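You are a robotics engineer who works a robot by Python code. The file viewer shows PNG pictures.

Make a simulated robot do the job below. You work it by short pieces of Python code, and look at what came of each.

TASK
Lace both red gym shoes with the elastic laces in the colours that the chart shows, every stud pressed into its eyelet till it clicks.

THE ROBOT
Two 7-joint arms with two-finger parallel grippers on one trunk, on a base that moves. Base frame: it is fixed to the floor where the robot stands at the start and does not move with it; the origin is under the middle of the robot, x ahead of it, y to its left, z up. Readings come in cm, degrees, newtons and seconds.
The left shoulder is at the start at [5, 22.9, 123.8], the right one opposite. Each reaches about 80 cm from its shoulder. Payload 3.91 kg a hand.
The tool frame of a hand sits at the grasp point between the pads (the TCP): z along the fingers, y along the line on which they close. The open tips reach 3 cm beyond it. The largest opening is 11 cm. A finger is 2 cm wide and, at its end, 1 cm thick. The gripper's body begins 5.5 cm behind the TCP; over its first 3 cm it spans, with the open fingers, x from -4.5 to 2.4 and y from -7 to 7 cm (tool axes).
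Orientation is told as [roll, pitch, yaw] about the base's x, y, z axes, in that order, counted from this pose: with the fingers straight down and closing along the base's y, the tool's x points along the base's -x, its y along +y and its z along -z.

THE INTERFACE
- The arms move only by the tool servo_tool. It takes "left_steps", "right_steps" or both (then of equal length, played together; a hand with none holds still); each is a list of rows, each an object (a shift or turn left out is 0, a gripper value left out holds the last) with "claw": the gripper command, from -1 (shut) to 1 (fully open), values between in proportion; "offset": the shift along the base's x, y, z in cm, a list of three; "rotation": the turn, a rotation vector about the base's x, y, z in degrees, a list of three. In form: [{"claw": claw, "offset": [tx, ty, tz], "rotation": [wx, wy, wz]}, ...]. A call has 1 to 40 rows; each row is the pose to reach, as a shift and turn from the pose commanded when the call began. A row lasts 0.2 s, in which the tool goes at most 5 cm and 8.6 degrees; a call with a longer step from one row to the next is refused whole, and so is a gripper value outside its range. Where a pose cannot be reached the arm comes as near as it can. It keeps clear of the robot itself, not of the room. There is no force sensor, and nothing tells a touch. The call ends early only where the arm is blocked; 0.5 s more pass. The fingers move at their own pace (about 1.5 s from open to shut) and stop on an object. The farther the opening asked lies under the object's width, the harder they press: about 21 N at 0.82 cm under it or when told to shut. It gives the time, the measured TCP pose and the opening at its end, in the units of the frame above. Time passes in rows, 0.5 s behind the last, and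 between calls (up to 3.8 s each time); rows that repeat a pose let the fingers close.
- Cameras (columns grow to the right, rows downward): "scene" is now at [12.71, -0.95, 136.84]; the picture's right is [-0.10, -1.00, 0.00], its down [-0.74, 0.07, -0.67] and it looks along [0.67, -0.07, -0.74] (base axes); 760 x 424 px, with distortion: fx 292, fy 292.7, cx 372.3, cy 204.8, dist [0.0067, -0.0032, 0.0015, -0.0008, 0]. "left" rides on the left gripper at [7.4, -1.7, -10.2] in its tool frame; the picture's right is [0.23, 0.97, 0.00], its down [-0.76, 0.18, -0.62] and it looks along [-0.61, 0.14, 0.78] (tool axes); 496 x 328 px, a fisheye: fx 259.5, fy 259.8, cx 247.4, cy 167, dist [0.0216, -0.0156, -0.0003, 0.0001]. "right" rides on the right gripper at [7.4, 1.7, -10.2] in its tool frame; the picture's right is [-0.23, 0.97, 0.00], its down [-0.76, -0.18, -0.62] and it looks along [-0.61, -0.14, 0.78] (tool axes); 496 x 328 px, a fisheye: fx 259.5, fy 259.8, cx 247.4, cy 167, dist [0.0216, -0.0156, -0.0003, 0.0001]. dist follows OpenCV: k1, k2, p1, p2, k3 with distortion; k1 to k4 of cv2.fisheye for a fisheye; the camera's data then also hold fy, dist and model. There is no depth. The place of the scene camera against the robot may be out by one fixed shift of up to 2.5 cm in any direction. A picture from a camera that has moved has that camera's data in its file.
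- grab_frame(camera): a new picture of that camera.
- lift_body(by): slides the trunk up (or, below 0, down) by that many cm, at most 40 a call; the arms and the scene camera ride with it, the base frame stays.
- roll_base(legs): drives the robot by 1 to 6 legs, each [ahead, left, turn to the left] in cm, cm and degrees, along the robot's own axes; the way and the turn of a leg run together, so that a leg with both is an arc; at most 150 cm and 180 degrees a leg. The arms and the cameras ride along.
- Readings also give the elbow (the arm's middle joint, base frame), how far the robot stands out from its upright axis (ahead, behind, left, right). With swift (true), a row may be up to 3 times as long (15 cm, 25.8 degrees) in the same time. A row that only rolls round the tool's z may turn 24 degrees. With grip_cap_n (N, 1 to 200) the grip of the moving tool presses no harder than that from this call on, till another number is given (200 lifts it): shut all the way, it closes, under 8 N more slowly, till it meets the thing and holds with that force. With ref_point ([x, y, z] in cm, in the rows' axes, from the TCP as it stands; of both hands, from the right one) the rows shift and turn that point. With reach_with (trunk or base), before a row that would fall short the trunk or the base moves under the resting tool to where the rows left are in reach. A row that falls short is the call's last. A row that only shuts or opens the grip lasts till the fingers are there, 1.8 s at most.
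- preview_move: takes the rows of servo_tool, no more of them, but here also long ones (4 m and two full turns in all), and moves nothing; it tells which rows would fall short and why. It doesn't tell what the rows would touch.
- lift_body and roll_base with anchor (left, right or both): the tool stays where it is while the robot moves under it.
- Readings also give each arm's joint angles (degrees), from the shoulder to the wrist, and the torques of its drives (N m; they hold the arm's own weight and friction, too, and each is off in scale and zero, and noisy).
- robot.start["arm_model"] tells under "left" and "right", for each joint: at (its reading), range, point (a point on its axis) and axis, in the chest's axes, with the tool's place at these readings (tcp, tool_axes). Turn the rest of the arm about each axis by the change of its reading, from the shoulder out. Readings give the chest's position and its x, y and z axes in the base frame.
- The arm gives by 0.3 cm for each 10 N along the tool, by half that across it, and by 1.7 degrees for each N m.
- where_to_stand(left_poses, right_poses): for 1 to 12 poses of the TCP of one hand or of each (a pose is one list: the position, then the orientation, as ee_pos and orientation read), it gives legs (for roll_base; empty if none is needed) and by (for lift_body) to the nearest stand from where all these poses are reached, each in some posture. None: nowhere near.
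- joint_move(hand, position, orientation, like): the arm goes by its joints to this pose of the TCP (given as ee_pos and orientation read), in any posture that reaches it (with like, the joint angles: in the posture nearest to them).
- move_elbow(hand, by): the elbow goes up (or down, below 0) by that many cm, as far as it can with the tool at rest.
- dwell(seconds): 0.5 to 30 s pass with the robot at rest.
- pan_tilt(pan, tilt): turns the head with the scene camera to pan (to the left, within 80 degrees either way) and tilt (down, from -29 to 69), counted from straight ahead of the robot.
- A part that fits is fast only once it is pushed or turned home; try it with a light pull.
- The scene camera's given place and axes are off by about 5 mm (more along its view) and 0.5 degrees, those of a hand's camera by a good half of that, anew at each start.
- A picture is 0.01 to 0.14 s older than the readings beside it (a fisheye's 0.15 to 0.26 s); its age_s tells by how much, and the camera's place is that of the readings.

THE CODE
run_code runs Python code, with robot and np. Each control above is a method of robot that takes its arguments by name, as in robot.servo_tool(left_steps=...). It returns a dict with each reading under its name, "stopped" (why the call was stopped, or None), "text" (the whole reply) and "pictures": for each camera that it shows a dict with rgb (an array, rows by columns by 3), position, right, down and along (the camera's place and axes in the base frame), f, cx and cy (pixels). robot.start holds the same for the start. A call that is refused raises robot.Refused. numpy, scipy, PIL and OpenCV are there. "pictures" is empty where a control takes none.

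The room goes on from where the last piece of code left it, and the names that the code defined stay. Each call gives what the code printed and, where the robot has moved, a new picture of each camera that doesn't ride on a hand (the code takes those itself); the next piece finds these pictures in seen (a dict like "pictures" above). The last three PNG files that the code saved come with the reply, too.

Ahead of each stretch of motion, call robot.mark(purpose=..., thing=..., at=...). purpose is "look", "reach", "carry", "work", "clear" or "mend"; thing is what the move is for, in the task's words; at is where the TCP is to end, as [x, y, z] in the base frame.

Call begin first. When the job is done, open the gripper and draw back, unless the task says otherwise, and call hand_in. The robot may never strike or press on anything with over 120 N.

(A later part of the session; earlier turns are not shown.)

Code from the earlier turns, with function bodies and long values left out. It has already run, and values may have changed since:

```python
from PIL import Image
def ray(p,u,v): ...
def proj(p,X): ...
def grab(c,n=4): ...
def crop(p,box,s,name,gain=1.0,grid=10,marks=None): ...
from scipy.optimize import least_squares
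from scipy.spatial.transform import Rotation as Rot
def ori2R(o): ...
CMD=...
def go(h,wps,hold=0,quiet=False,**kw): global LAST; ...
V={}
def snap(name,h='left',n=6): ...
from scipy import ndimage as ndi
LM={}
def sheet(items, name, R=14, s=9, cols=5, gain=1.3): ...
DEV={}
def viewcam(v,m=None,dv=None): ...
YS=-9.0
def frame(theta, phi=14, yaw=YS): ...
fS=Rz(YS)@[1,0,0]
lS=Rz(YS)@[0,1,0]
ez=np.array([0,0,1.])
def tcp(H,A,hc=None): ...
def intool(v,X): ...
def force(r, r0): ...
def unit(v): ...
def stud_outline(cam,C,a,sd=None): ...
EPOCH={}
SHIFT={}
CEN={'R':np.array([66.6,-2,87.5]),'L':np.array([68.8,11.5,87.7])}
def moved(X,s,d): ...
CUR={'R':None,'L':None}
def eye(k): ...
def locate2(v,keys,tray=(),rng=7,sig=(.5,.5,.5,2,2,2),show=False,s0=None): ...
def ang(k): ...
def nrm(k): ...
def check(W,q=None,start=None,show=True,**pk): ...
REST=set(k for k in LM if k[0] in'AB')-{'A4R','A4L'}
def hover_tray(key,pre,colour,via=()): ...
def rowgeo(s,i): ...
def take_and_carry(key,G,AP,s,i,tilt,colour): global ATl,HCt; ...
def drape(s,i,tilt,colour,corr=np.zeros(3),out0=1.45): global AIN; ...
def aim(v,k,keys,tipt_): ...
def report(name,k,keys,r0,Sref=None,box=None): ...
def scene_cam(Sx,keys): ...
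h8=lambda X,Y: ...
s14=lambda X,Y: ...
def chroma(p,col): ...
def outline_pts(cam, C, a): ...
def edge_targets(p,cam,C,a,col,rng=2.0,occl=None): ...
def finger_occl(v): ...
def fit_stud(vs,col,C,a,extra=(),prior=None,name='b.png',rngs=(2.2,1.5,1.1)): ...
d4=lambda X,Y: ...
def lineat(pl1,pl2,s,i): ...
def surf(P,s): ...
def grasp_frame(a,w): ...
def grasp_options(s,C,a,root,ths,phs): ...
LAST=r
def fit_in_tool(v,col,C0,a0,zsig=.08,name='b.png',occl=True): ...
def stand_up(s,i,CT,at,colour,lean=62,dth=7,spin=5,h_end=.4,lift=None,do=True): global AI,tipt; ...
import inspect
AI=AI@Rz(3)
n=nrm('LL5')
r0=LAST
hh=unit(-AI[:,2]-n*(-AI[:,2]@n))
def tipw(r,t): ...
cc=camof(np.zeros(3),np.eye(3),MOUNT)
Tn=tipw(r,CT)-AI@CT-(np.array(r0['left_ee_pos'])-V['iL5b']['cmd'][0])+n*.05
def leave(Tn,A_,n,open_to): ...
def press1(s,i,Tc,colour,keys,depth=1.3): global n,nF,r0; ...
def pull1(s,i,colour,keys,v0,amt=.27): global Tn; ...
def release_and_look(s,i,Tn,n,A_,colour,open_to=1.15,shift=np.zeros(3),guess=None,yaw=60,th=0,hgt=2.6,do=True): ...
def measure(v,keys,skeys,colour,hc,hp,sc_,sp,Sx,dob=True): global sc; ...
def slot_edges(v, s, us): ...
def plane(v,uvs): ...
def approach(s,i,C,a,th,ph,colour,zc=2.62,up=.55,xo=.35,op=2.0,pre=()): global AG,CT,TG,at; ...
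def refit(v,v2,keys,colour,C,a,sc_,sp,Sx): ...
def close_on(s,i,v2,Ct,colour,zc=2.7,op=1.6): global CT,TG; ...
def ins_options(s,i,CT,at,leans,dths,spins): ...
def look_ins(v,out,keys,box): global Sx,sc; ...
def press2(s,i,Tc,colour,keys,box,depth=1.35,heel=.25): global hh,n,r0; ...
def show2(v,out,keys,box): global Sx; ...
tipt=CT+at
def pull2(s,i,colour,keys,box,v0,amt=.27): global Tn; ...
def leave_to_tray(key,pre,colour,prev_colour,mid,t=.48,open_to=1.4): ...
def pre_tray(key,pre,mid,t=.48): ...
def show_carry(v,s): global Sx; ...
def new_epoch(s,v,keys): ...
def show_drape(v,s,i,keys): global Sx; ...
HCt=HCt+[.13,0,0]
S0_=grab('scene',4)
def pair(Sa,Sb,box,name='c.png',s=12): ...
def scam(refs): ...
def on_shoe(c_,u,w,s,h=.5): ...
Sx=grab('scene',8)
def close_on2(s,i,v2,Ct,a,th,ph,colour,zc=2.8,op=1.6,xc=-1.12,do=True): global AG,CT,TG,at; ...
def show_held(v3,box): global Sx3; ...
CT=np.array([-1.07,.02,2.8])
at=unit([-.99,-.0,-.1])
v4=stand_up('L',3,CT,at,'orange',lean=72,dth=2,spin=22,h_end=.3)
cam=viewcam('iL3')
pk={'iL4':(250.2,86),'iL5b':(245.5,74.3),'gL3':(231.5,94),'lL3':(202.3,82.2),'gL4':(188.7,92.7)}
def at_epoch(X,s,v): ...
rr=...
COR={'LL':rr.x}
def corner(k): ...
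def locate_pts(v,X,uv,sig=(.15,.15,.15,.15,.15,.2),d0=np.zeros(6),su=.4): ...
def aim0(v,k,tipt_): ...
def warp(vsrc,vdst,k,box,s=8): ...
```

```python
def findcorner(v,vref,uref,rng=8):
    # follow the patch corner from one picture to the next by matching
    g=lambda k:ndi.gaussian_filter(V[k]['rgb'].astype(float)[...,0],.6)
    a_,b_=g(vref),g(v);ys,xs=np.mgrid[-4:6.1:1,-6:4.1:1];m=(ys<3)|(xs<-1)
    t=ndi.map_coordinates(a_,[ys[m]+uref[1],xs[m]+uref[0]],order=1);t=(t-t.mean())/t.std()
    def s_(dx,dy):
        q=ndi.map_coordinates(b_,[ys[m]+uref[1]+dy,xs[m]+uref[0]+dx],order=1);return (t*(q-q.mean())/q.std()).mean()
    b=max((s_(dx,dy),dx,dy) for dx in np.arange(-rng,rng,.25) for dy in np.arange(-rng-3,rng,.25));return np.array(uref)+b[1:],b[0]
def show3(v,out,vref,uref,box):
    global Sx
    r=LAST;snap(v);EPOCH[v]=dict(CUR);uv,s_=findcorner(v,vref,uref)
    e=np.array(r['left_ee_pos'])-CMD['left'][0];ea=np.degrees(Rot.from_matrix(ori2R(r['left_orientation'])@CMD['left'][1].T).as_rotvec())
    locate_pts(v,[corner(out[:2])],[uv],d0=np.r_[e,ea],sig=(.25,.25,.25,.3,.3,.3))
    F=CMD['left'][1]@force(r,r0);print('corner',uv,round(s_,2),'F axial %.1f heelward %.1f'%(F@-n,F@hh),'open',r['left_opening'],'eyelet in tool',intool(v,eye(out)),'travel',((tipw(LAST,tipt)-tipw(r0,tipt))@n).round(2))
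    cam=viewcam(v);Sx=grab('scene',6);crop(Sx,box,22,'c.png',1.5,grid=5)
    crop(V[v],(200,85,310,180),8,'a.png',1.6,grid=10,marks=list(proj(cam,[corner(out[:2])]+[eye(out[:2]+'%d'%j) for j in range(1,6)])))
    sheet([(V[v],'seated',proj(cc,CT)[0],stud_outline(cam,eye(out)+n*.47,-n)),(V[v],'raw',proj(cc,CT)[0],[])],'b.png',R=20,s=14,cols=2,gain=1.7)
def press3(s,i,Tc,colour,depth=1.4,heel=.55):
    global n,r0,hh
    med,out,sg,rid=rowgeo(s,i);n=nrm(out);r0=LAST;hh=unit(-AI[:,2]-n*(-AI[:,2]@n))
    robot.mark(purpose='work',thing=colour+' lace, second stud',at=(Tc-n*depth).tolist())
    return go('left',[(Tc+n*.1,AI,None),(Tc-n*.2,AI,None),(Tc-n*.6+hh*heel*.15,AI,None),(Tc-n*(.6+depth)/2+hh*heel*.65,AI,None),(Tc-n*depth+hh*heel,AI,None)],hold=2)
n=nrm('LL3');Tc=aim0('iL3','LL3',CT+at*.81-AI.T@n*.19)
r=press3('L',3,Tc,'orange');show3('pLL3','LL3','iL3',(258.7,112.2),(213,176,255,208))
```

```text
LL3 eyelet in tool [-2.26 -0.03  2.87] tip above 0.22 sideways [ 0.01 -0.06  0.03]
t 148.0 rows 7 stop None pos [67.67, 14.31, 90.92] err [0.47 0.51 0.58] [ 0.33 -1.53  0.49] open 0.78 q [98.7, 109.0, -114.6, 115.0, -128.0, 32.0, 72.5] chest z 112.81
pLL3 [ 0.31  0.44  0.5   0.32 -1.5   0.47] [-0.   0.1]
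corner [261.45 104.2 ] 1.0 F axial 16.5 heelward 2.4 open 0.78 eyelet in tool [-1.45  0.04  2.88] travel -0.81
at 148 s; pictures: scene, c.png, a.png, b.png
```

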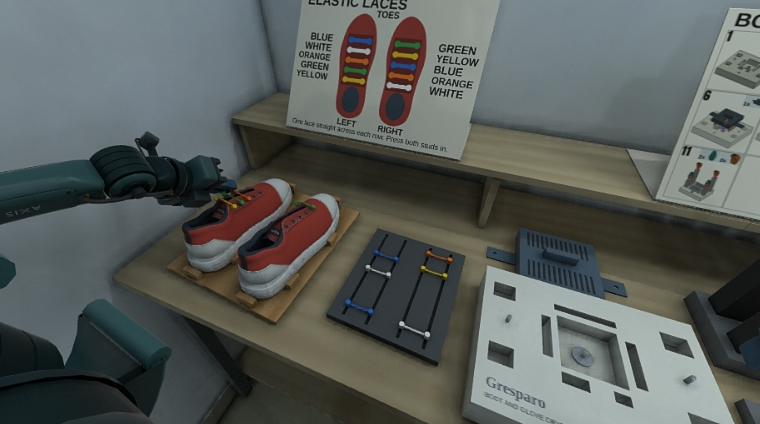

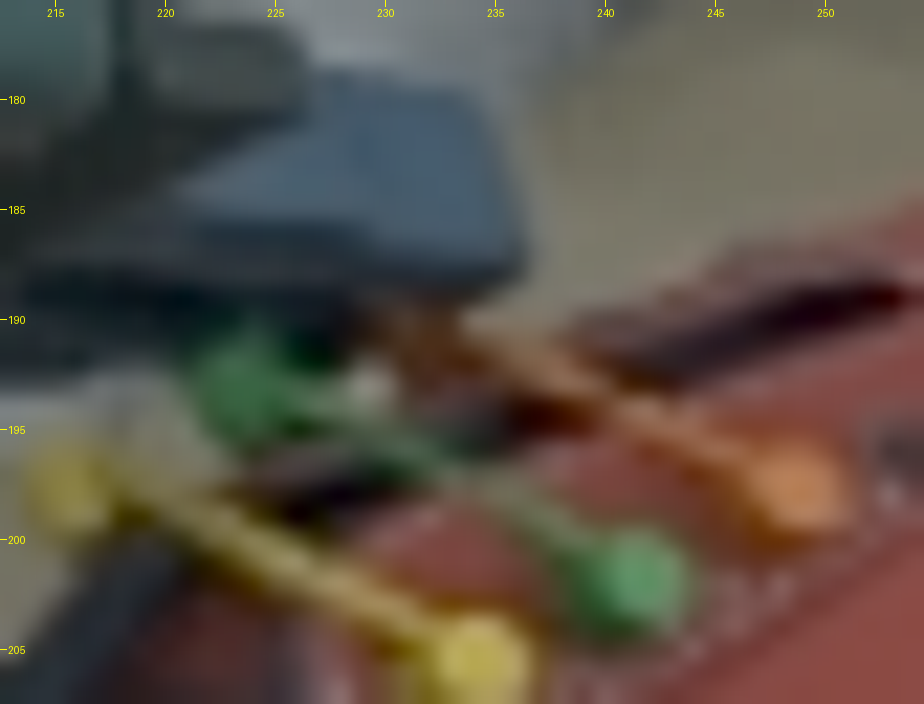

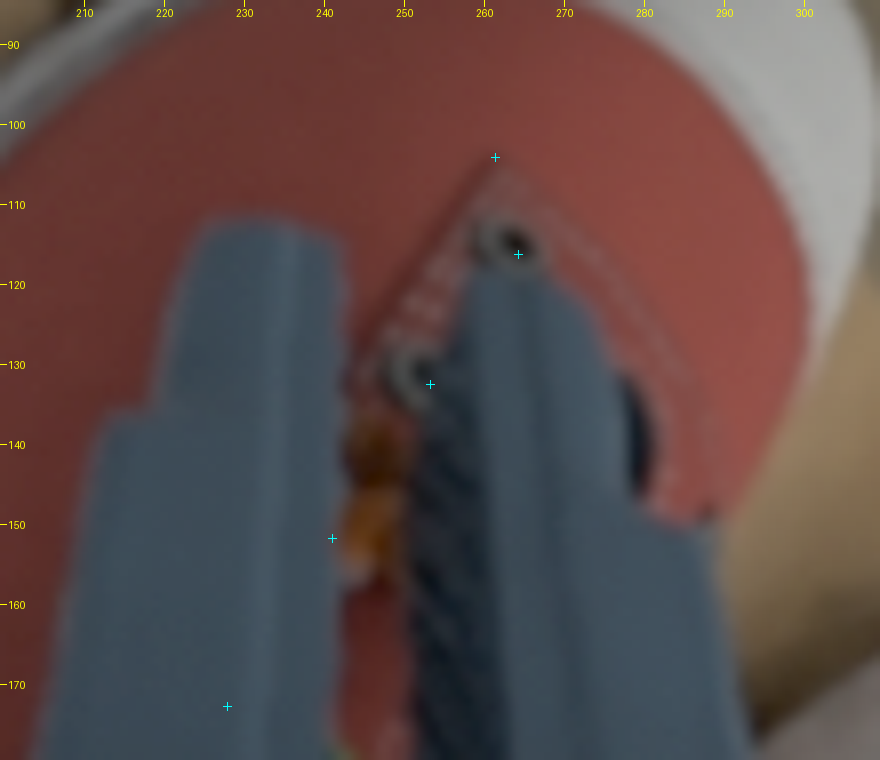

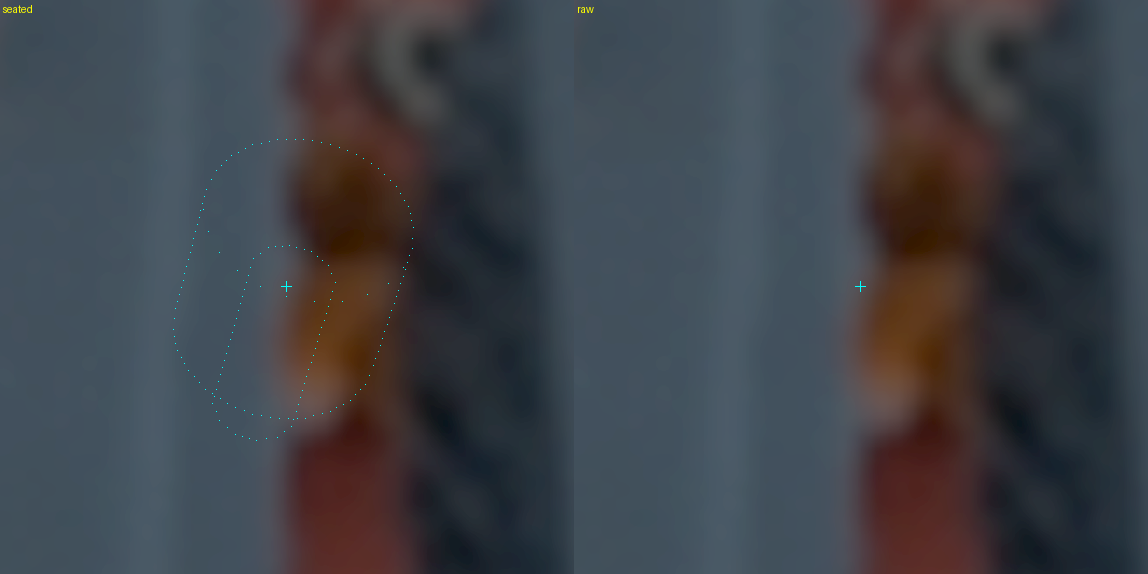

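```python
def pull3(colour,v0,amt=.27):
    global Tn,S0_
    S0_=Sx
    Tn=tipw(LAST,CT)-AI@CT-(np.array(r0['left_ee_pos'])-V[v0]['cmd'][0])+n*.05
    robot.mark(purpose='work',thing=colour+' lace, light pull',at=(Tn+n*amt).tolist())
    return go('left',[(Tn,AI,None,.3),(Tn+n*amt,AI,None)],hold=2)
r=pull3('orange','iL3');show3('uLL3','LL3','pLL3',(261.45,104.2),(213,176,255,208))
```

```text
t 148.9 rows 4 stop None pos [67.81, 14.63, 91.03] err [ 0.07  0.09 -0.04] [-0.29 -0.29 -0.14] open 0.76 q [97.6, 108.6, -112.7, 113.7, -122.6, 32.4, 68.1] chest z 112.79
uLL3 [-0.21 -0.16 -0.11 -0.32 -0.25 -0.18] [-0.   0.2]
corner [262.2  103.45] 1.0 F axial 0.1 heelward -5.1 open 0.76 eyelet in tool [-1.54  0.09  2.98] travel -0.55
at 149 s; pictures: scene, c.png, a.png, b.png
```

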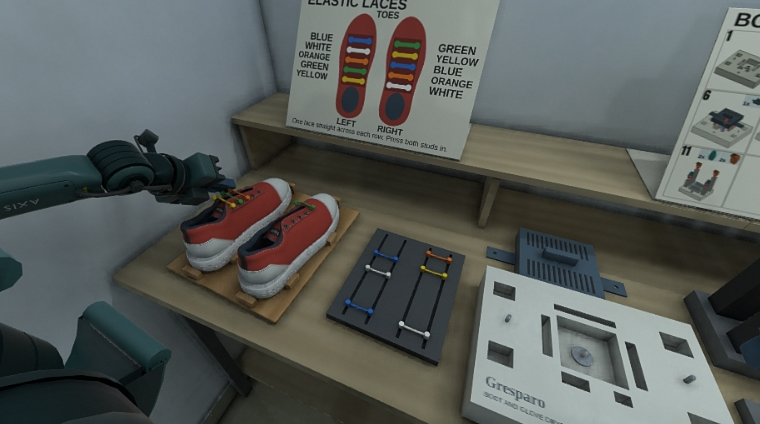

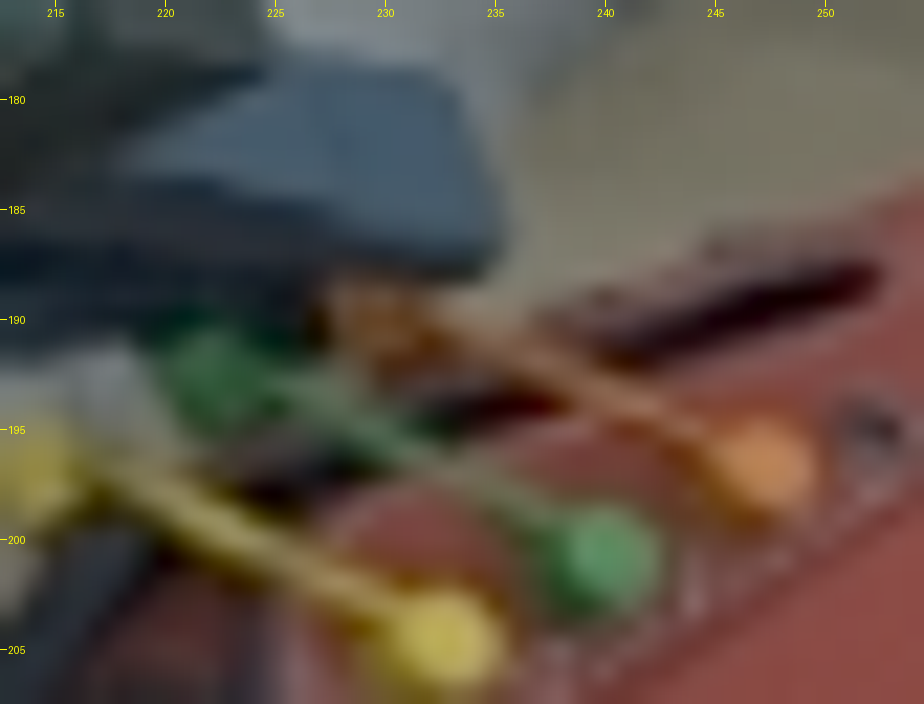

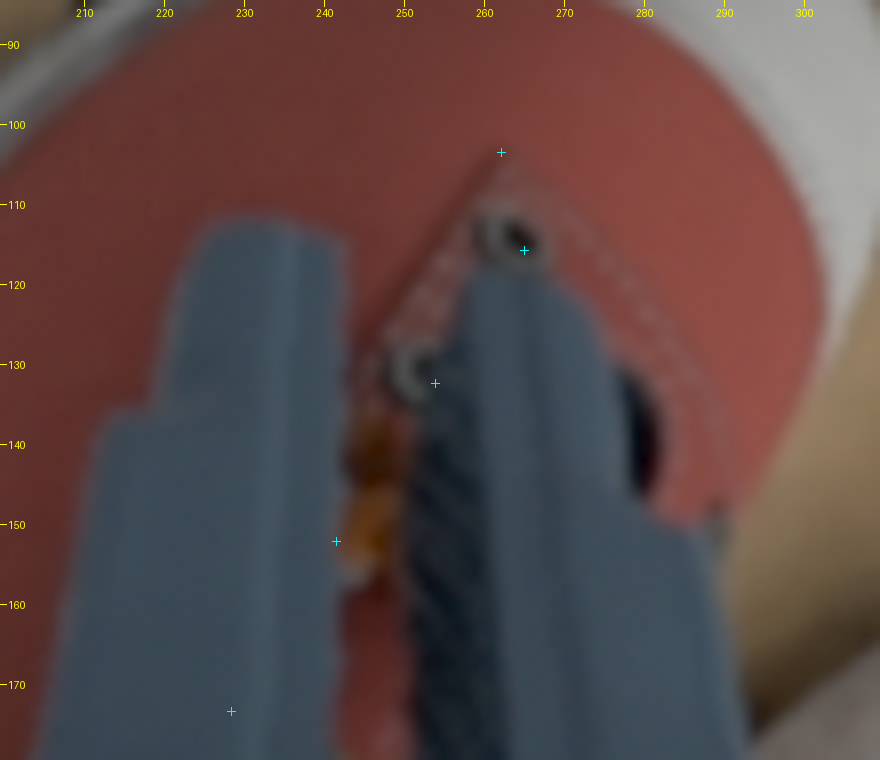

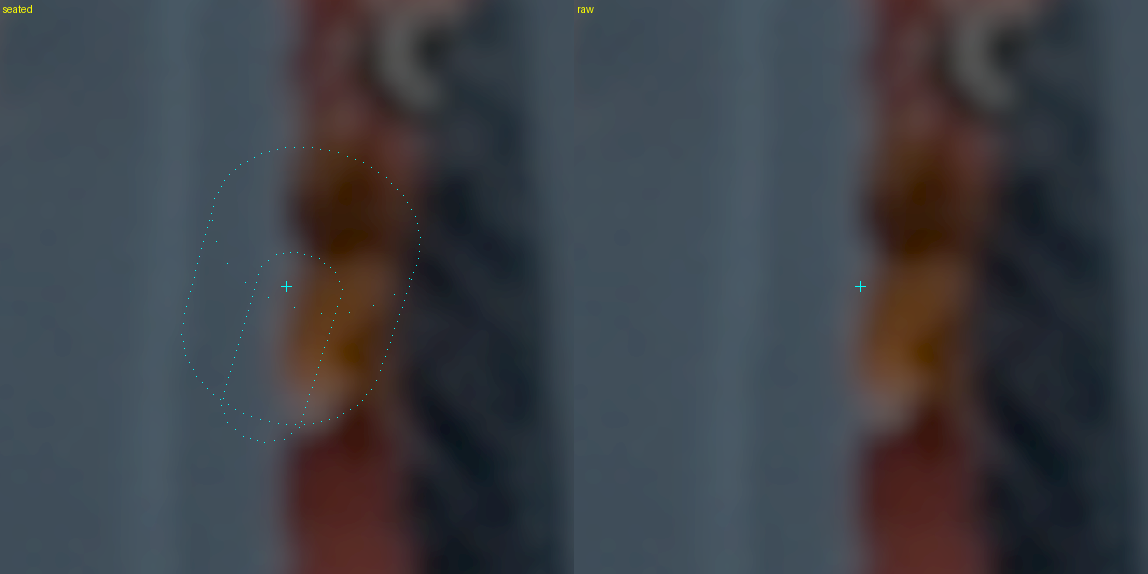

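```python
print(LM['A3R'],ang('LR2'),ang('LR1'));pre_tray('A3R',4,[67,3,97])
G,AP=leave_to_tray('A3R',4,'white','orange',[67,3,97]);print(G)
Sx=grab('scene',6);crop(Sx,(205,175,270,220),15,'c.png',1.2,grid=10)
```

```text
[ 63.86 -22.52  80.3 ] (-47, 12) (-38, 14)
22 {'wall': 5.4, 'shoe': 2.6, 'shelf': 17.4, 'box': 9.0, 'elbow': 4.5, 'ikerr': 0.0} [  88.   45. -103.  106.  -94.   72.  -24.]
22 {'wall': 5.4, 'shoe': 2.6, 'shelf': 17.4, 'box': 9.0, 'elbow': 4.5, 'ikerr': 0.0} [  87.   45. -103.  106.  -94.   72.  -24.]
t 155.1 rows 24 stop None pos [63.91, -22.35, 84.96] err [ 0.02 -0.04 -0.01] [0.06 0.4  0.02] open 2.19 q [87.5, 44.5, -102.8, 105.7, -93.9, 72.9, -24.7] chest z 112.64
elbow [53.94, 6.34, 111.21]
hA3R [-0.03 -0.09  0.02 -0.1   0.14 -0.11] res 1.7
['A2L', 'A3R', 'A5R', 'B2L', 'B5L'] stud in tool [-0.22 -0.02  4.69] wanted [ 0.04 -0.    2.48]
[ 63.92 -22.22  82.75]
at 155 s; pictures: scene, a.png, c.png
```

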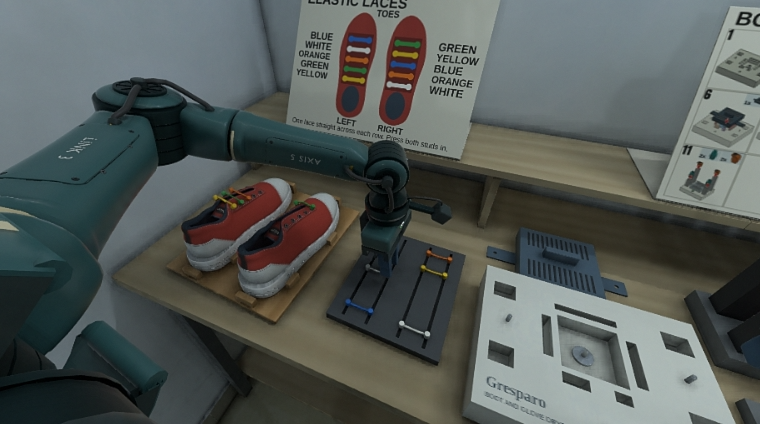

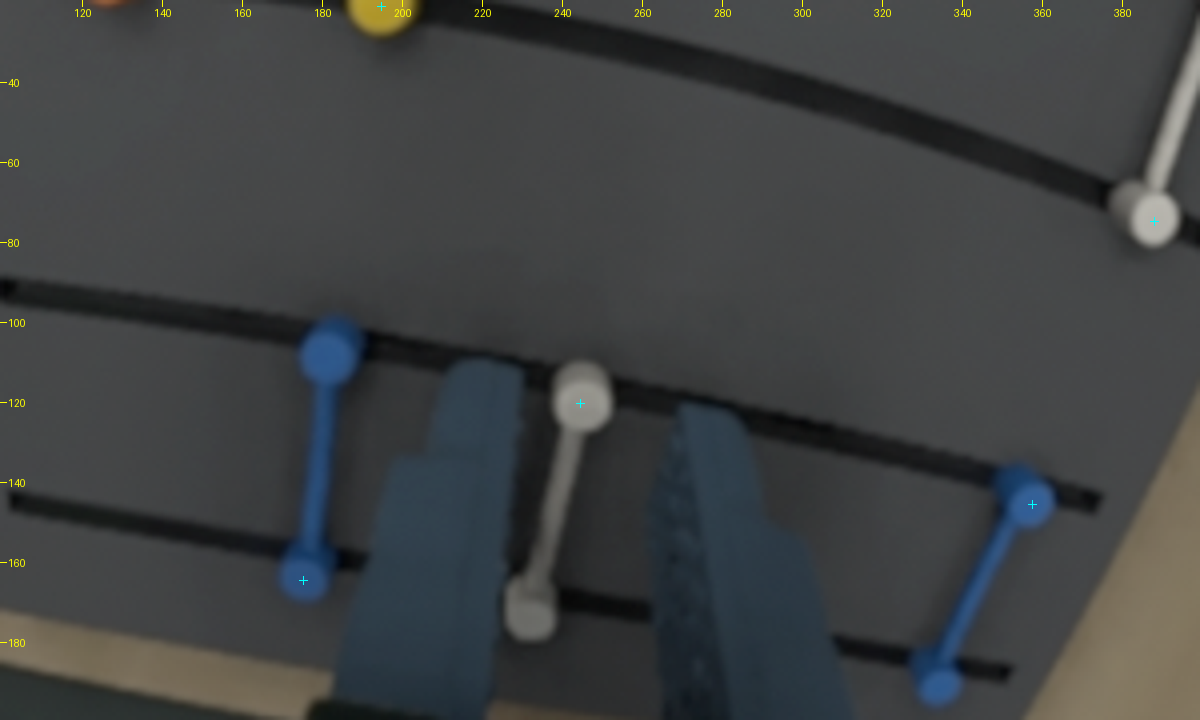

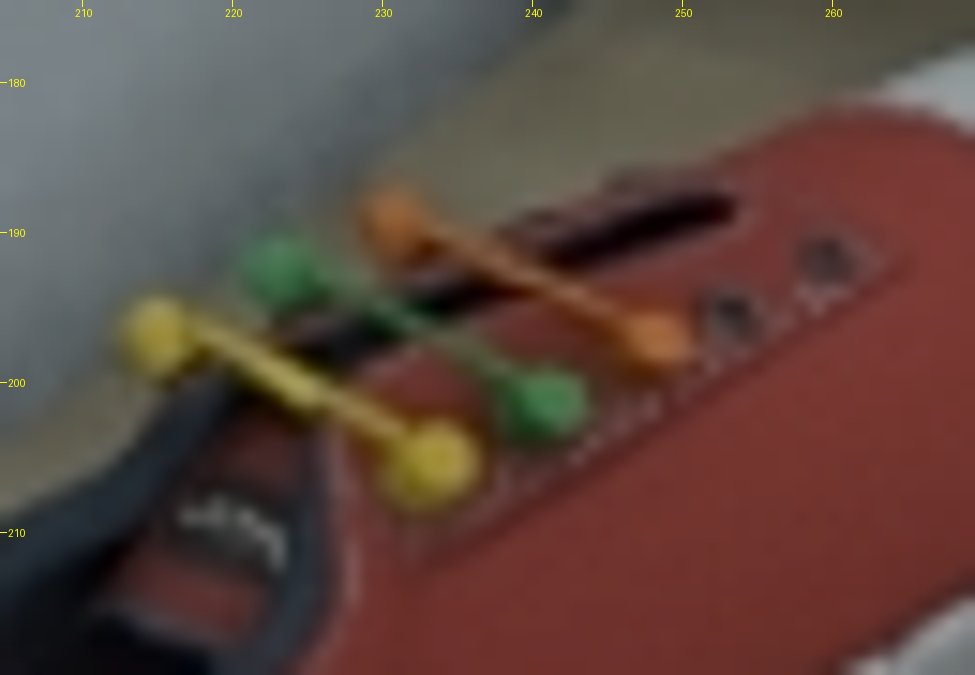

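```python
def take_and_carry(key,G,AP,s,i,tilt,colour,fo=-.4):
    global HCt,ATl
    robot.mark(purpose='reach',thing=colour+' lace',at=G.tolist())
    go('left',[(G+[0,0,.7],AP,1.9),(G,AP,1.8,.2),(G,AP,0)],hold=1)
    REST.discard(key[:2]+'R');REST.discard(key[:2]+'L')
    HCt=AP.T@(LM[key]-[0,0,.4]-(LM[key]-[0,0,.52]-AP@[0,0,3]));ATl=AP.T@[0,0,-1.]
    W=carry_path(G,AP,s,i,fo)
    check(W);robot.mark(purpose='carry',thing=colour+' lace',at=W[-1][0].tolist())
    r=go('left',W,hold=2);print('elbow',r['left_elbow'])
    v='d'+s+str(i);p=snap(v);EPOCH[v]=dict(CUR);return v
def carry_path(G,AP,s,i,fo):
    med,out,sg,rid=rowgeo(s,i);ph=ang(med)[1]
    A1=frame(-sg*25,ph,YS-sg*25);H1=rid+lS*sg*1.4+ez*4.9+fS*fo
    Hg=G+AP@HCt;mid=np.array([(Hg[0]+H1[0])/2,-12,96.0])
    W=[(G+[0,0,1.3],AP,None,.2),(G+[0,0,6],AP,None),(tcp(mid,frame(0,5,YS-sg*8),HCt),frame(0,5,YS-sg*8),None)]
    if s=='L': A_=frame(-14,9,YS-18);W.append((tcp([H1[0]-1,4,96.3],A_,HCt),A_,None))
    W+=[(tcp(H1+ez*.6-lS*.4,A1,HCt),A1,None,.8),(tcp(H1,A1,HCt),A1,None)]
    return W
v=take_and_carry('A3R',G,AP,'L',2,41,'white');show_carry(v,'L')
```

```text
t 156.5 rows 4 stop None pos [64.03, -22.03, 82.91] err [0.11 0.19 0.16] [0.06 0.4  0.02] open 0.77 q [85.2, 44.2, -103.7, 104.5, -95.8, 70.9, -25.1] chest z 112.64
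16 {'wall': 14.9, 'shoe': 9.8, 'shelf': 13.6, 'box': 9.0, 'elbow': 7.1, 'ikerr': 0.0} [ 104.   75. -108.   98. -112.   97.  -93.]
t 160.2 rows 18 stop None pos [70.29, 11.56, 95.51] err [0.17 0.14 0.02] [0.22 0.29 0.3 ] open 0.77 q [103.6, 74.1, -107.4, 97.0, -112.1, 96.9, -93.1] chest z 112.89
elbow [43.0, 18.03, 114.65]
at 161 s; pictures: scene, a.png, c.png
```

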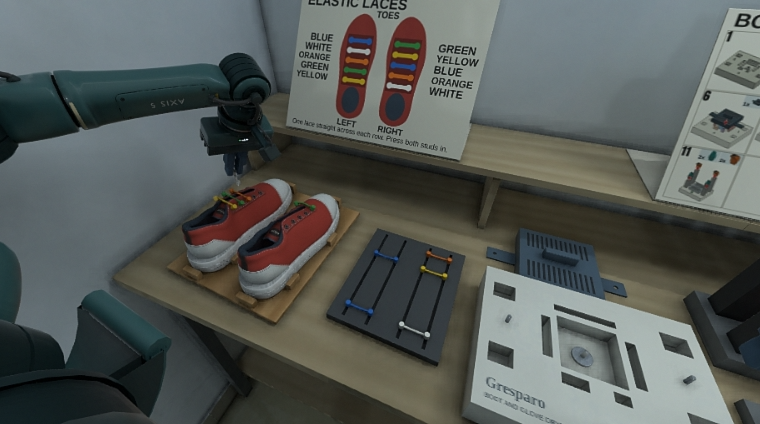

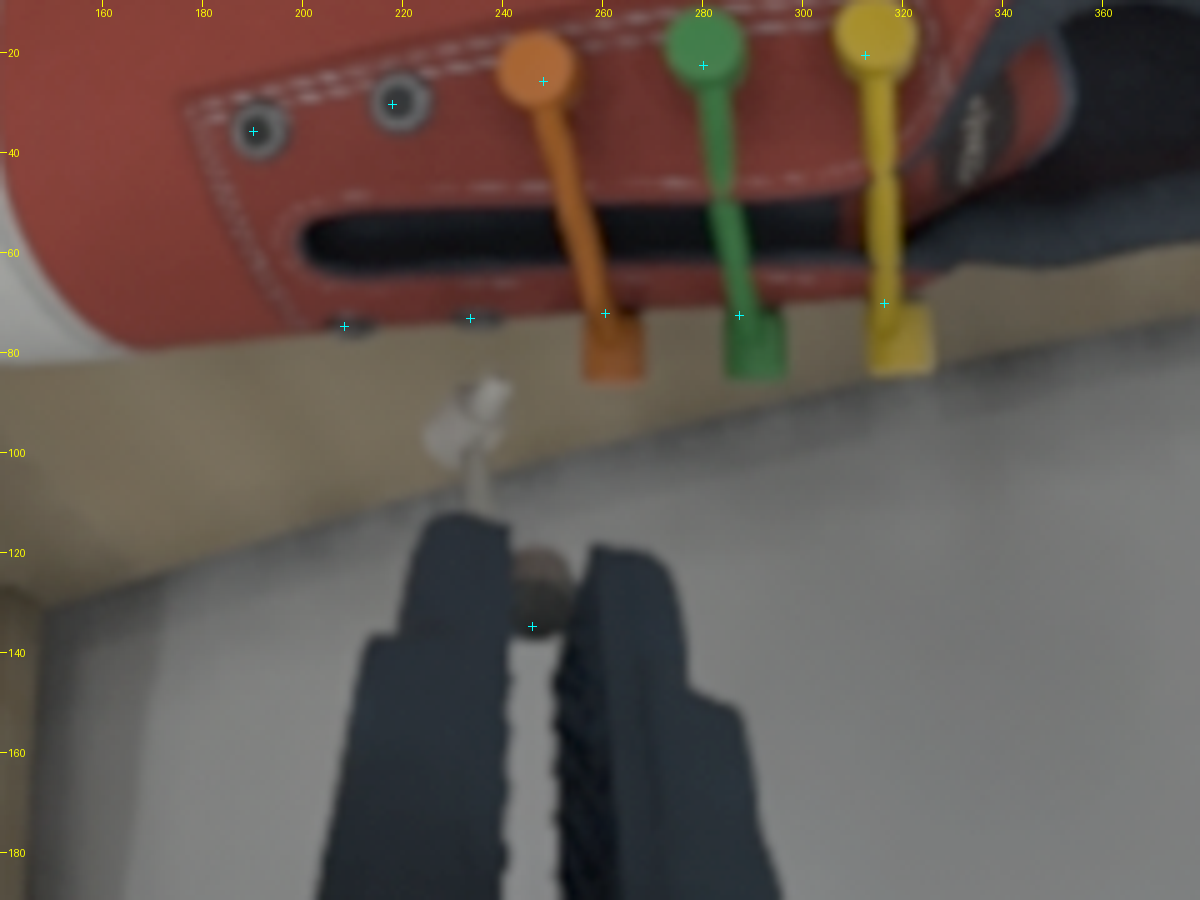

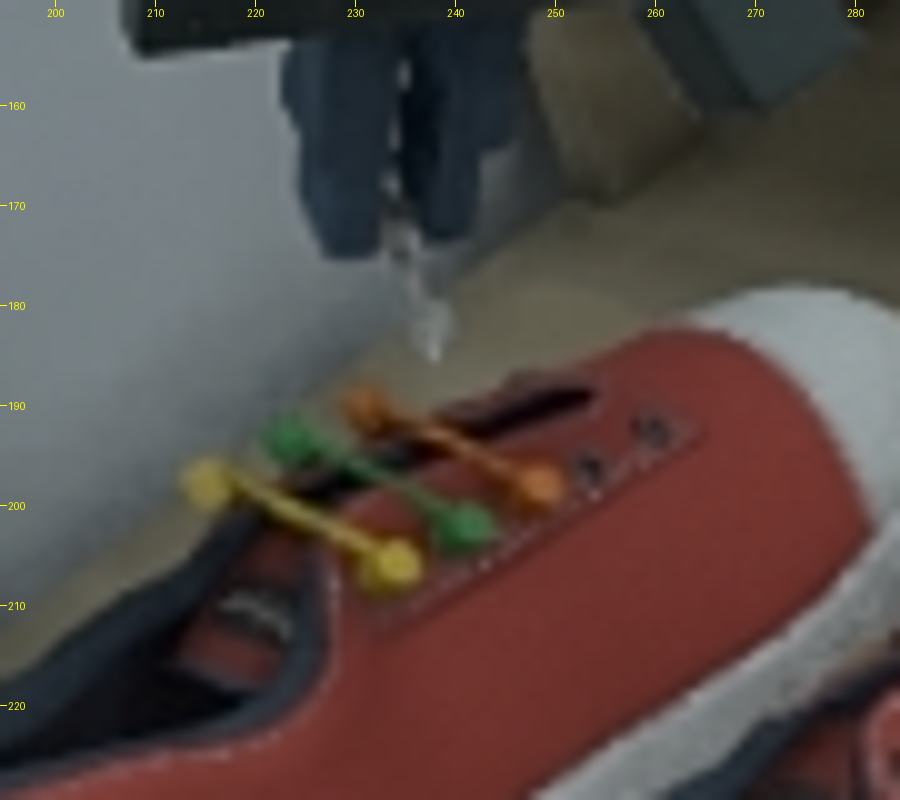

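```python
def drape(s,i,tilt,colour,corr=np.zeros(3),out0=1.4,fo=-.4,do=True):
    global AIN
    med,out,sg,rid=rowgeo(s,i);th,ph=ang(med);n=nrm(med);E=eye(med)
    AIN=frame(-sg*tilt,ph)
    P_=lambda lat,z,f=0:rid+lS*sg*lat+ez*z+fS*f+corr
    tip=HCt+ATl*1.0
    Tend=E+n*(out0-1.0)-AIN@tip+corr
    W=[]
    for H,t,y in [(P_(1.6,3.4,fo),27,25),(P_(.7,2.5,fo),30,20),(P_(-.7,1.9,fo*.7),34,10),(P_(-1.9,1.2,.1+fo*.25),38,3)]:
        A_=frame(-sg*min(t,tilt),ph,YS-sg*y);W.append((tcp(H,A_,HCt),A_,None,.45))
    W+=[(Tend+ez*.45+lS*sg*.1,AIN,None,.3),(Tend,AIN,None)]
    check(W)
    if not do: return
    robot.mark(purpose='carry',thing=colour+' lace',at=Tend.tolist())
    r=go('left',W,hold=2);v='e'+s+str(i);snap(v);EPOCH[v]=dict(CUR);return v
HCt=HCt+[.19,0,.11];print(HCt,proj(cc,HCt-ATl*.4))
new_epoch('L',v,['LR1','LR2'])
v=drape('L',2,41,'white')
def seat_uv(v,k,colour):
    pass
Tc=show_drape(v,'L',2,['LR1'])
```

```text
[ 0.2  -0.    2.99] [[246.78 131.08]]
L8 [-0.12  0.09  0.    0.   -0.    0.17] [ 0.03 -0.01 -0.01 -0.   -0.   -0.01]
12 {'wall': 14.9, 'shoe': 5.7, 'shelf': 12.3, 'box': 9.0, 'elbow': 7.1, 'ikerr': 0.0} [  94.   59. -111.   92. -116.  105.  -58.]
t 163.8 rows 14 stop None pos [70.5, 6.74, 90.39] err [ 0.07  0.14 -0.04] [0.05 0.2  0.32] open 0.77 q [93.6, 58.4, -110.1, 91.6, -115.7, 105.9, -58.6] chest z 112.89
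eL2 [-0.07  0.   -0.   -0.    0.    0.01] res 0.1
LR2 eyelet in tool [ 0.07 -0.06  4.38] tip above 0.39 sideways [-0.02 -0.06 -0.  ]
at 164 s; pictures: scene, a.png, c.png
```

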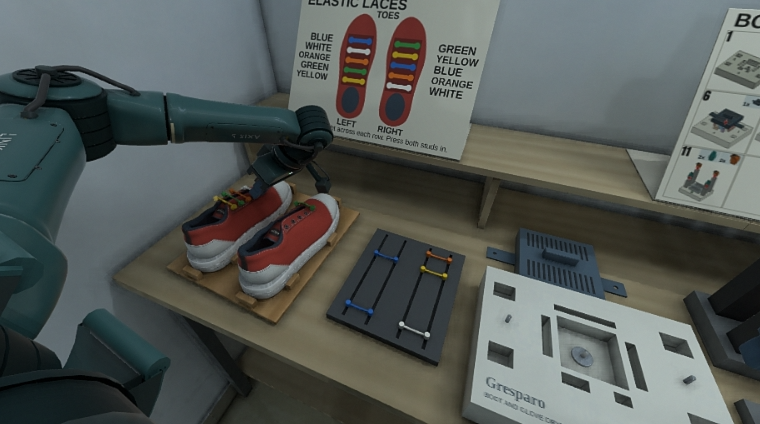

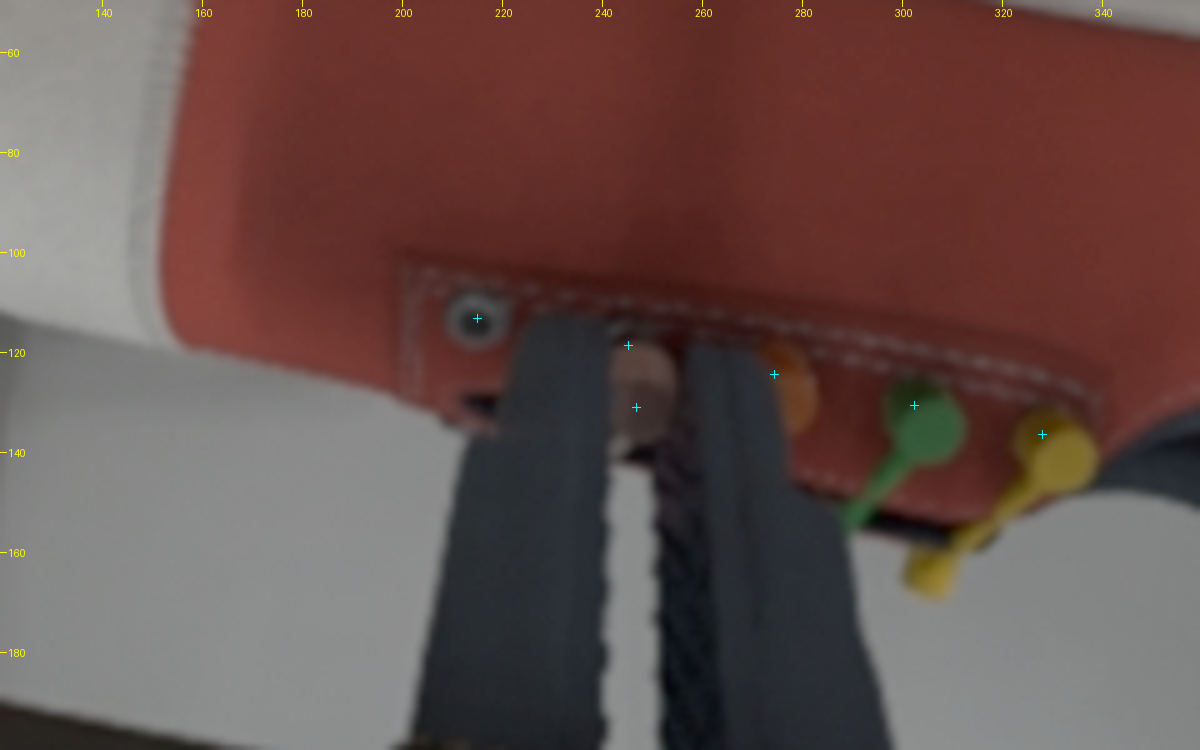

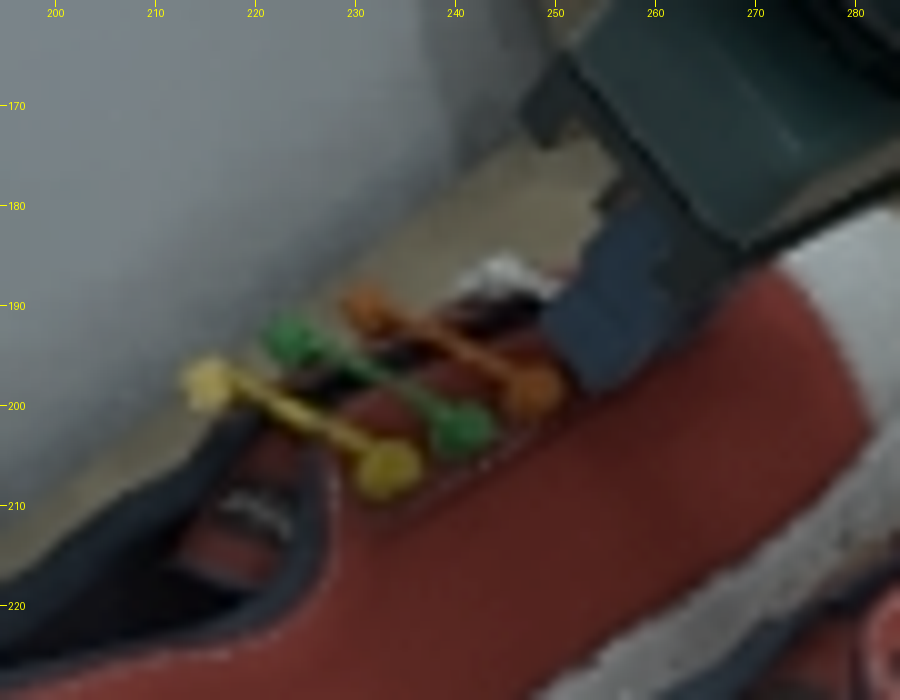

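```python
r,Et=press1('L',2,Tc,'white',['LR1'],depth=1.55)
cam=viewcam('pLR2');print(proj(cam,[eye('LR2')+n*.87]),proj(cc,HCt-ATl*.4),'travel',((tipw(r,HCt)-tipw(r0,HCt))@n).round(2))
S0_=grab('scene',4)
```

```text
t 165.1 rows 6 stop None pos [70.53, 7.35, 89.74] err [ 0.07 -0.66  0.65] [-0.23  0.3   0.32] open 0.78 q [92.7, 59.0, -110.4, 90.3, -116.3, 104.0, -59.8] chest z 112.93
pLR2 F axial 15.4 F [  5.35  11.54 -10.41] open 0.78 eyelet in tool [0.6  0.01 2.6 ] read err [ 0.07 -0.66  0.65] dev [ 0.01  0.16  0.35  0.01 -0.    0.  ]
[[249.15 131.88]] [[246.78 131.08]] travel -0.88
at 165 s; pictures: scene, a.png
```

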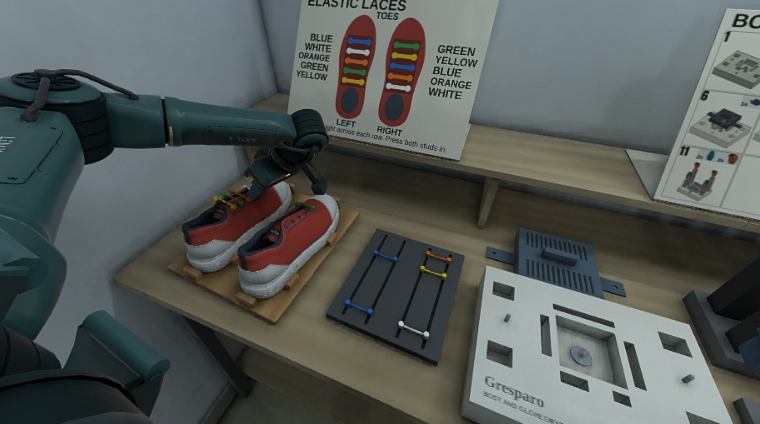

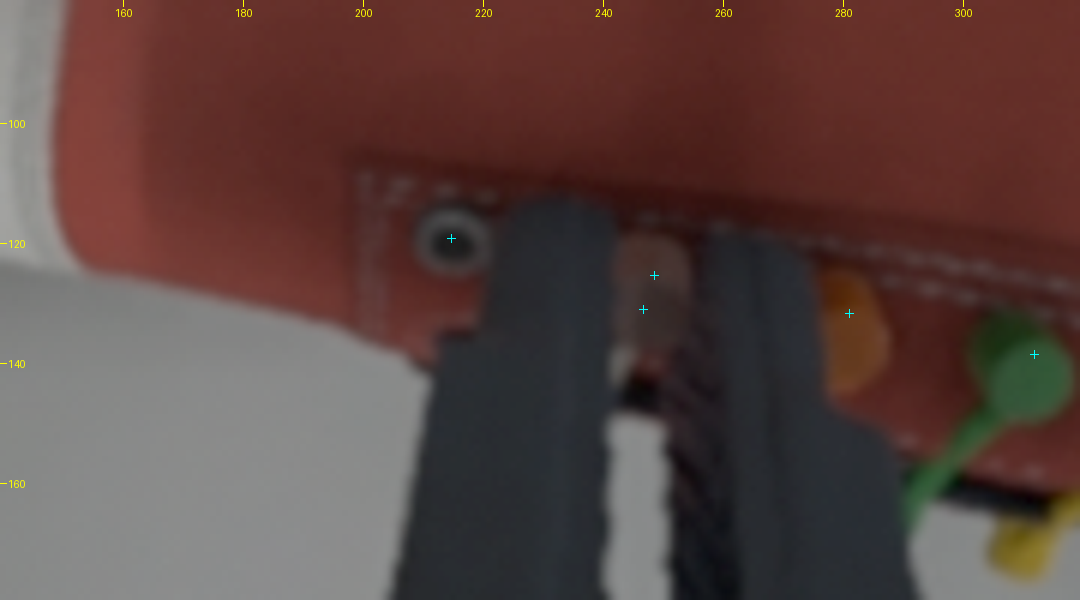

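```python
r,Et=pull1('L',2,'white',['LR1'],'eL2',amt=.3)
Sx=grab('scene',6);pair(S0_,Sx,(210,175,270,220))
```

```text
t 166.0 rows 4 stop None pos [70.29, 7.26, 89.97] err [-0.17  0.27 -0.01] [0.05 0.2  0.42] open 0.77 q [93.0, 59.0, -110.2, 91.4, -116.2, 105.0, -58.9] chest z 112.82
uLR2 F axial -3.6 F [ 0.59 -1.66  3.57] open 0.77 eyelet in tool [-0.02 -0.02  3.74] read err [-0.17  0.27 -0.01] dev [-0.12 -0.02 -0.09 -0.    0.    0.  ]
at 166 s; pictures: scene, a.png, c.png
```

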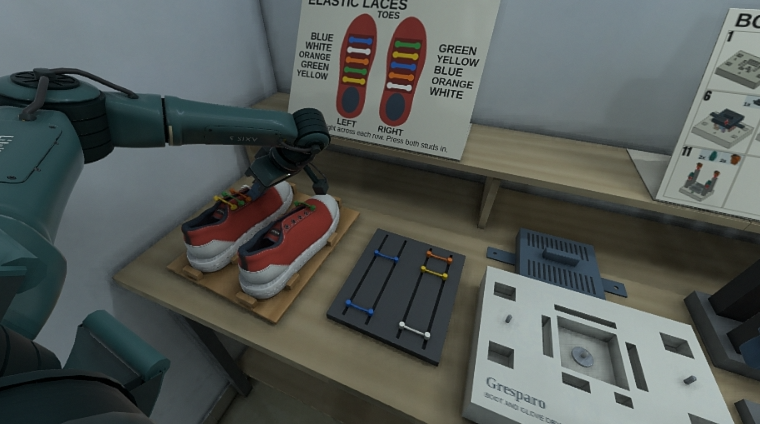

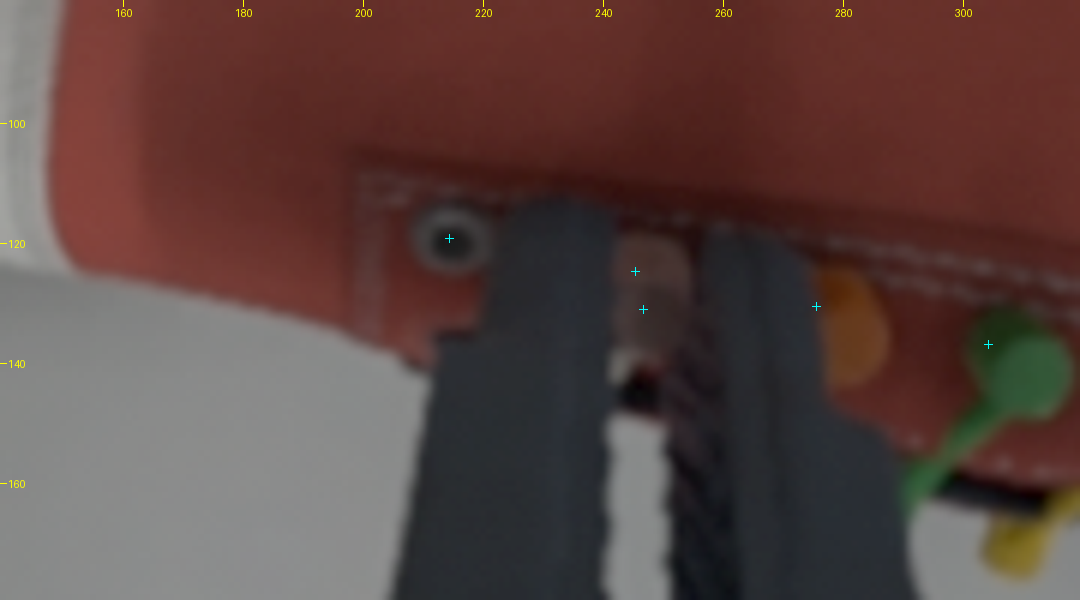

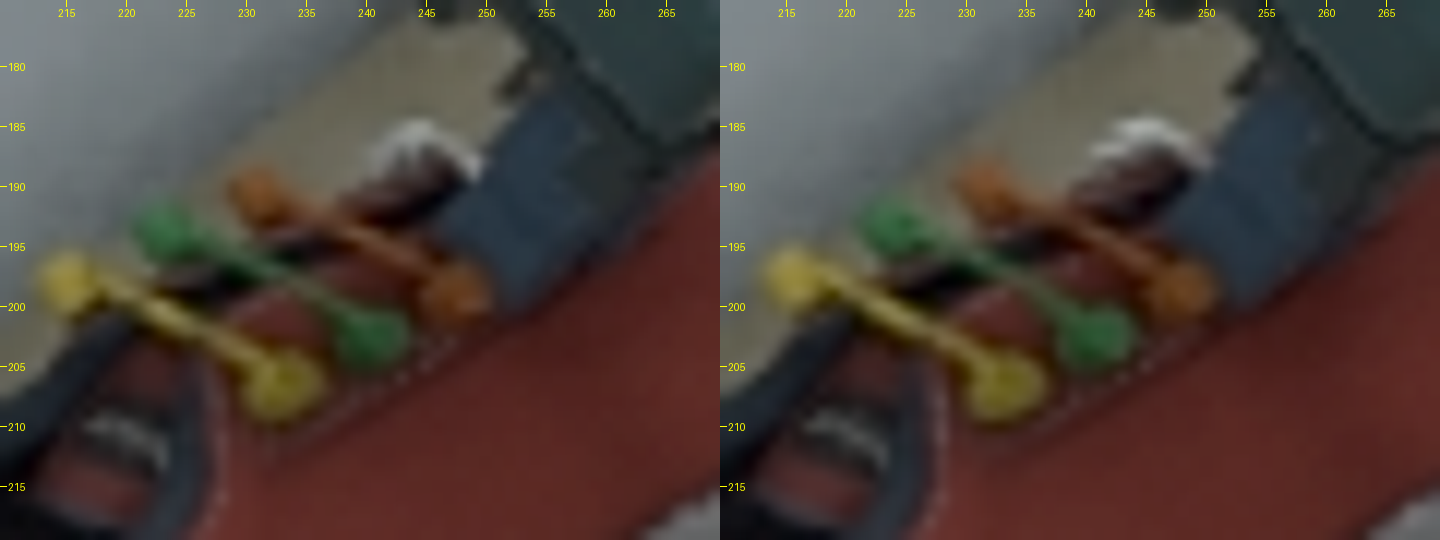

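```python
c_=scam([('LR4',240.7,202.6),('LR5',233.2,206.6)])
med,out,sg,rid=rowgeo('L',2)
g,e=on_shoe(c_,244.6,186.3,'L',.6);print(g,e,(g-rid)@fS,(g-rid)@lS)
g=rid+fS*1.1+lS*1.05+ez*.1;print(g,proj(c_,g))
v=release_and_look('L',2,Tn+n*.15,n,AIN,'white',shift=fS*.1-AIN[:,2]*.4+ez*.2,guess=g,yaw=62,th=5)
Sx=grab('scene',8);crop(Sx,(220,170,275,210),17,'c.png',1.3,grid=5)
```

```text
[71.3  12.1  88.34] -0.0022136262668425166 0.703626138105638 0.9224947090921919
[71.71 12.16 88.14] [[245.71 185.91]]
13 {'wall': 8.2, 'shoe': 6.1, 'shelf': 6.1, 'box': 9.0, 'elbow': 9.6, 'ikerr': 0.0} [ 91.  65. -93.  61. -84.  98. -29.]
t 170.5 rows 15 stop None pos [73.48, 12.04, 93.54] err [-0.11  0.21  0.15] [-0.22  0.18  0.11] open 2.38 q [91.1, 65.3, -93.3, 60.8, -83.5, 98.4, -29.0] chest z 112.83
at 171 s; pictures: scene, a.png, c.png
```

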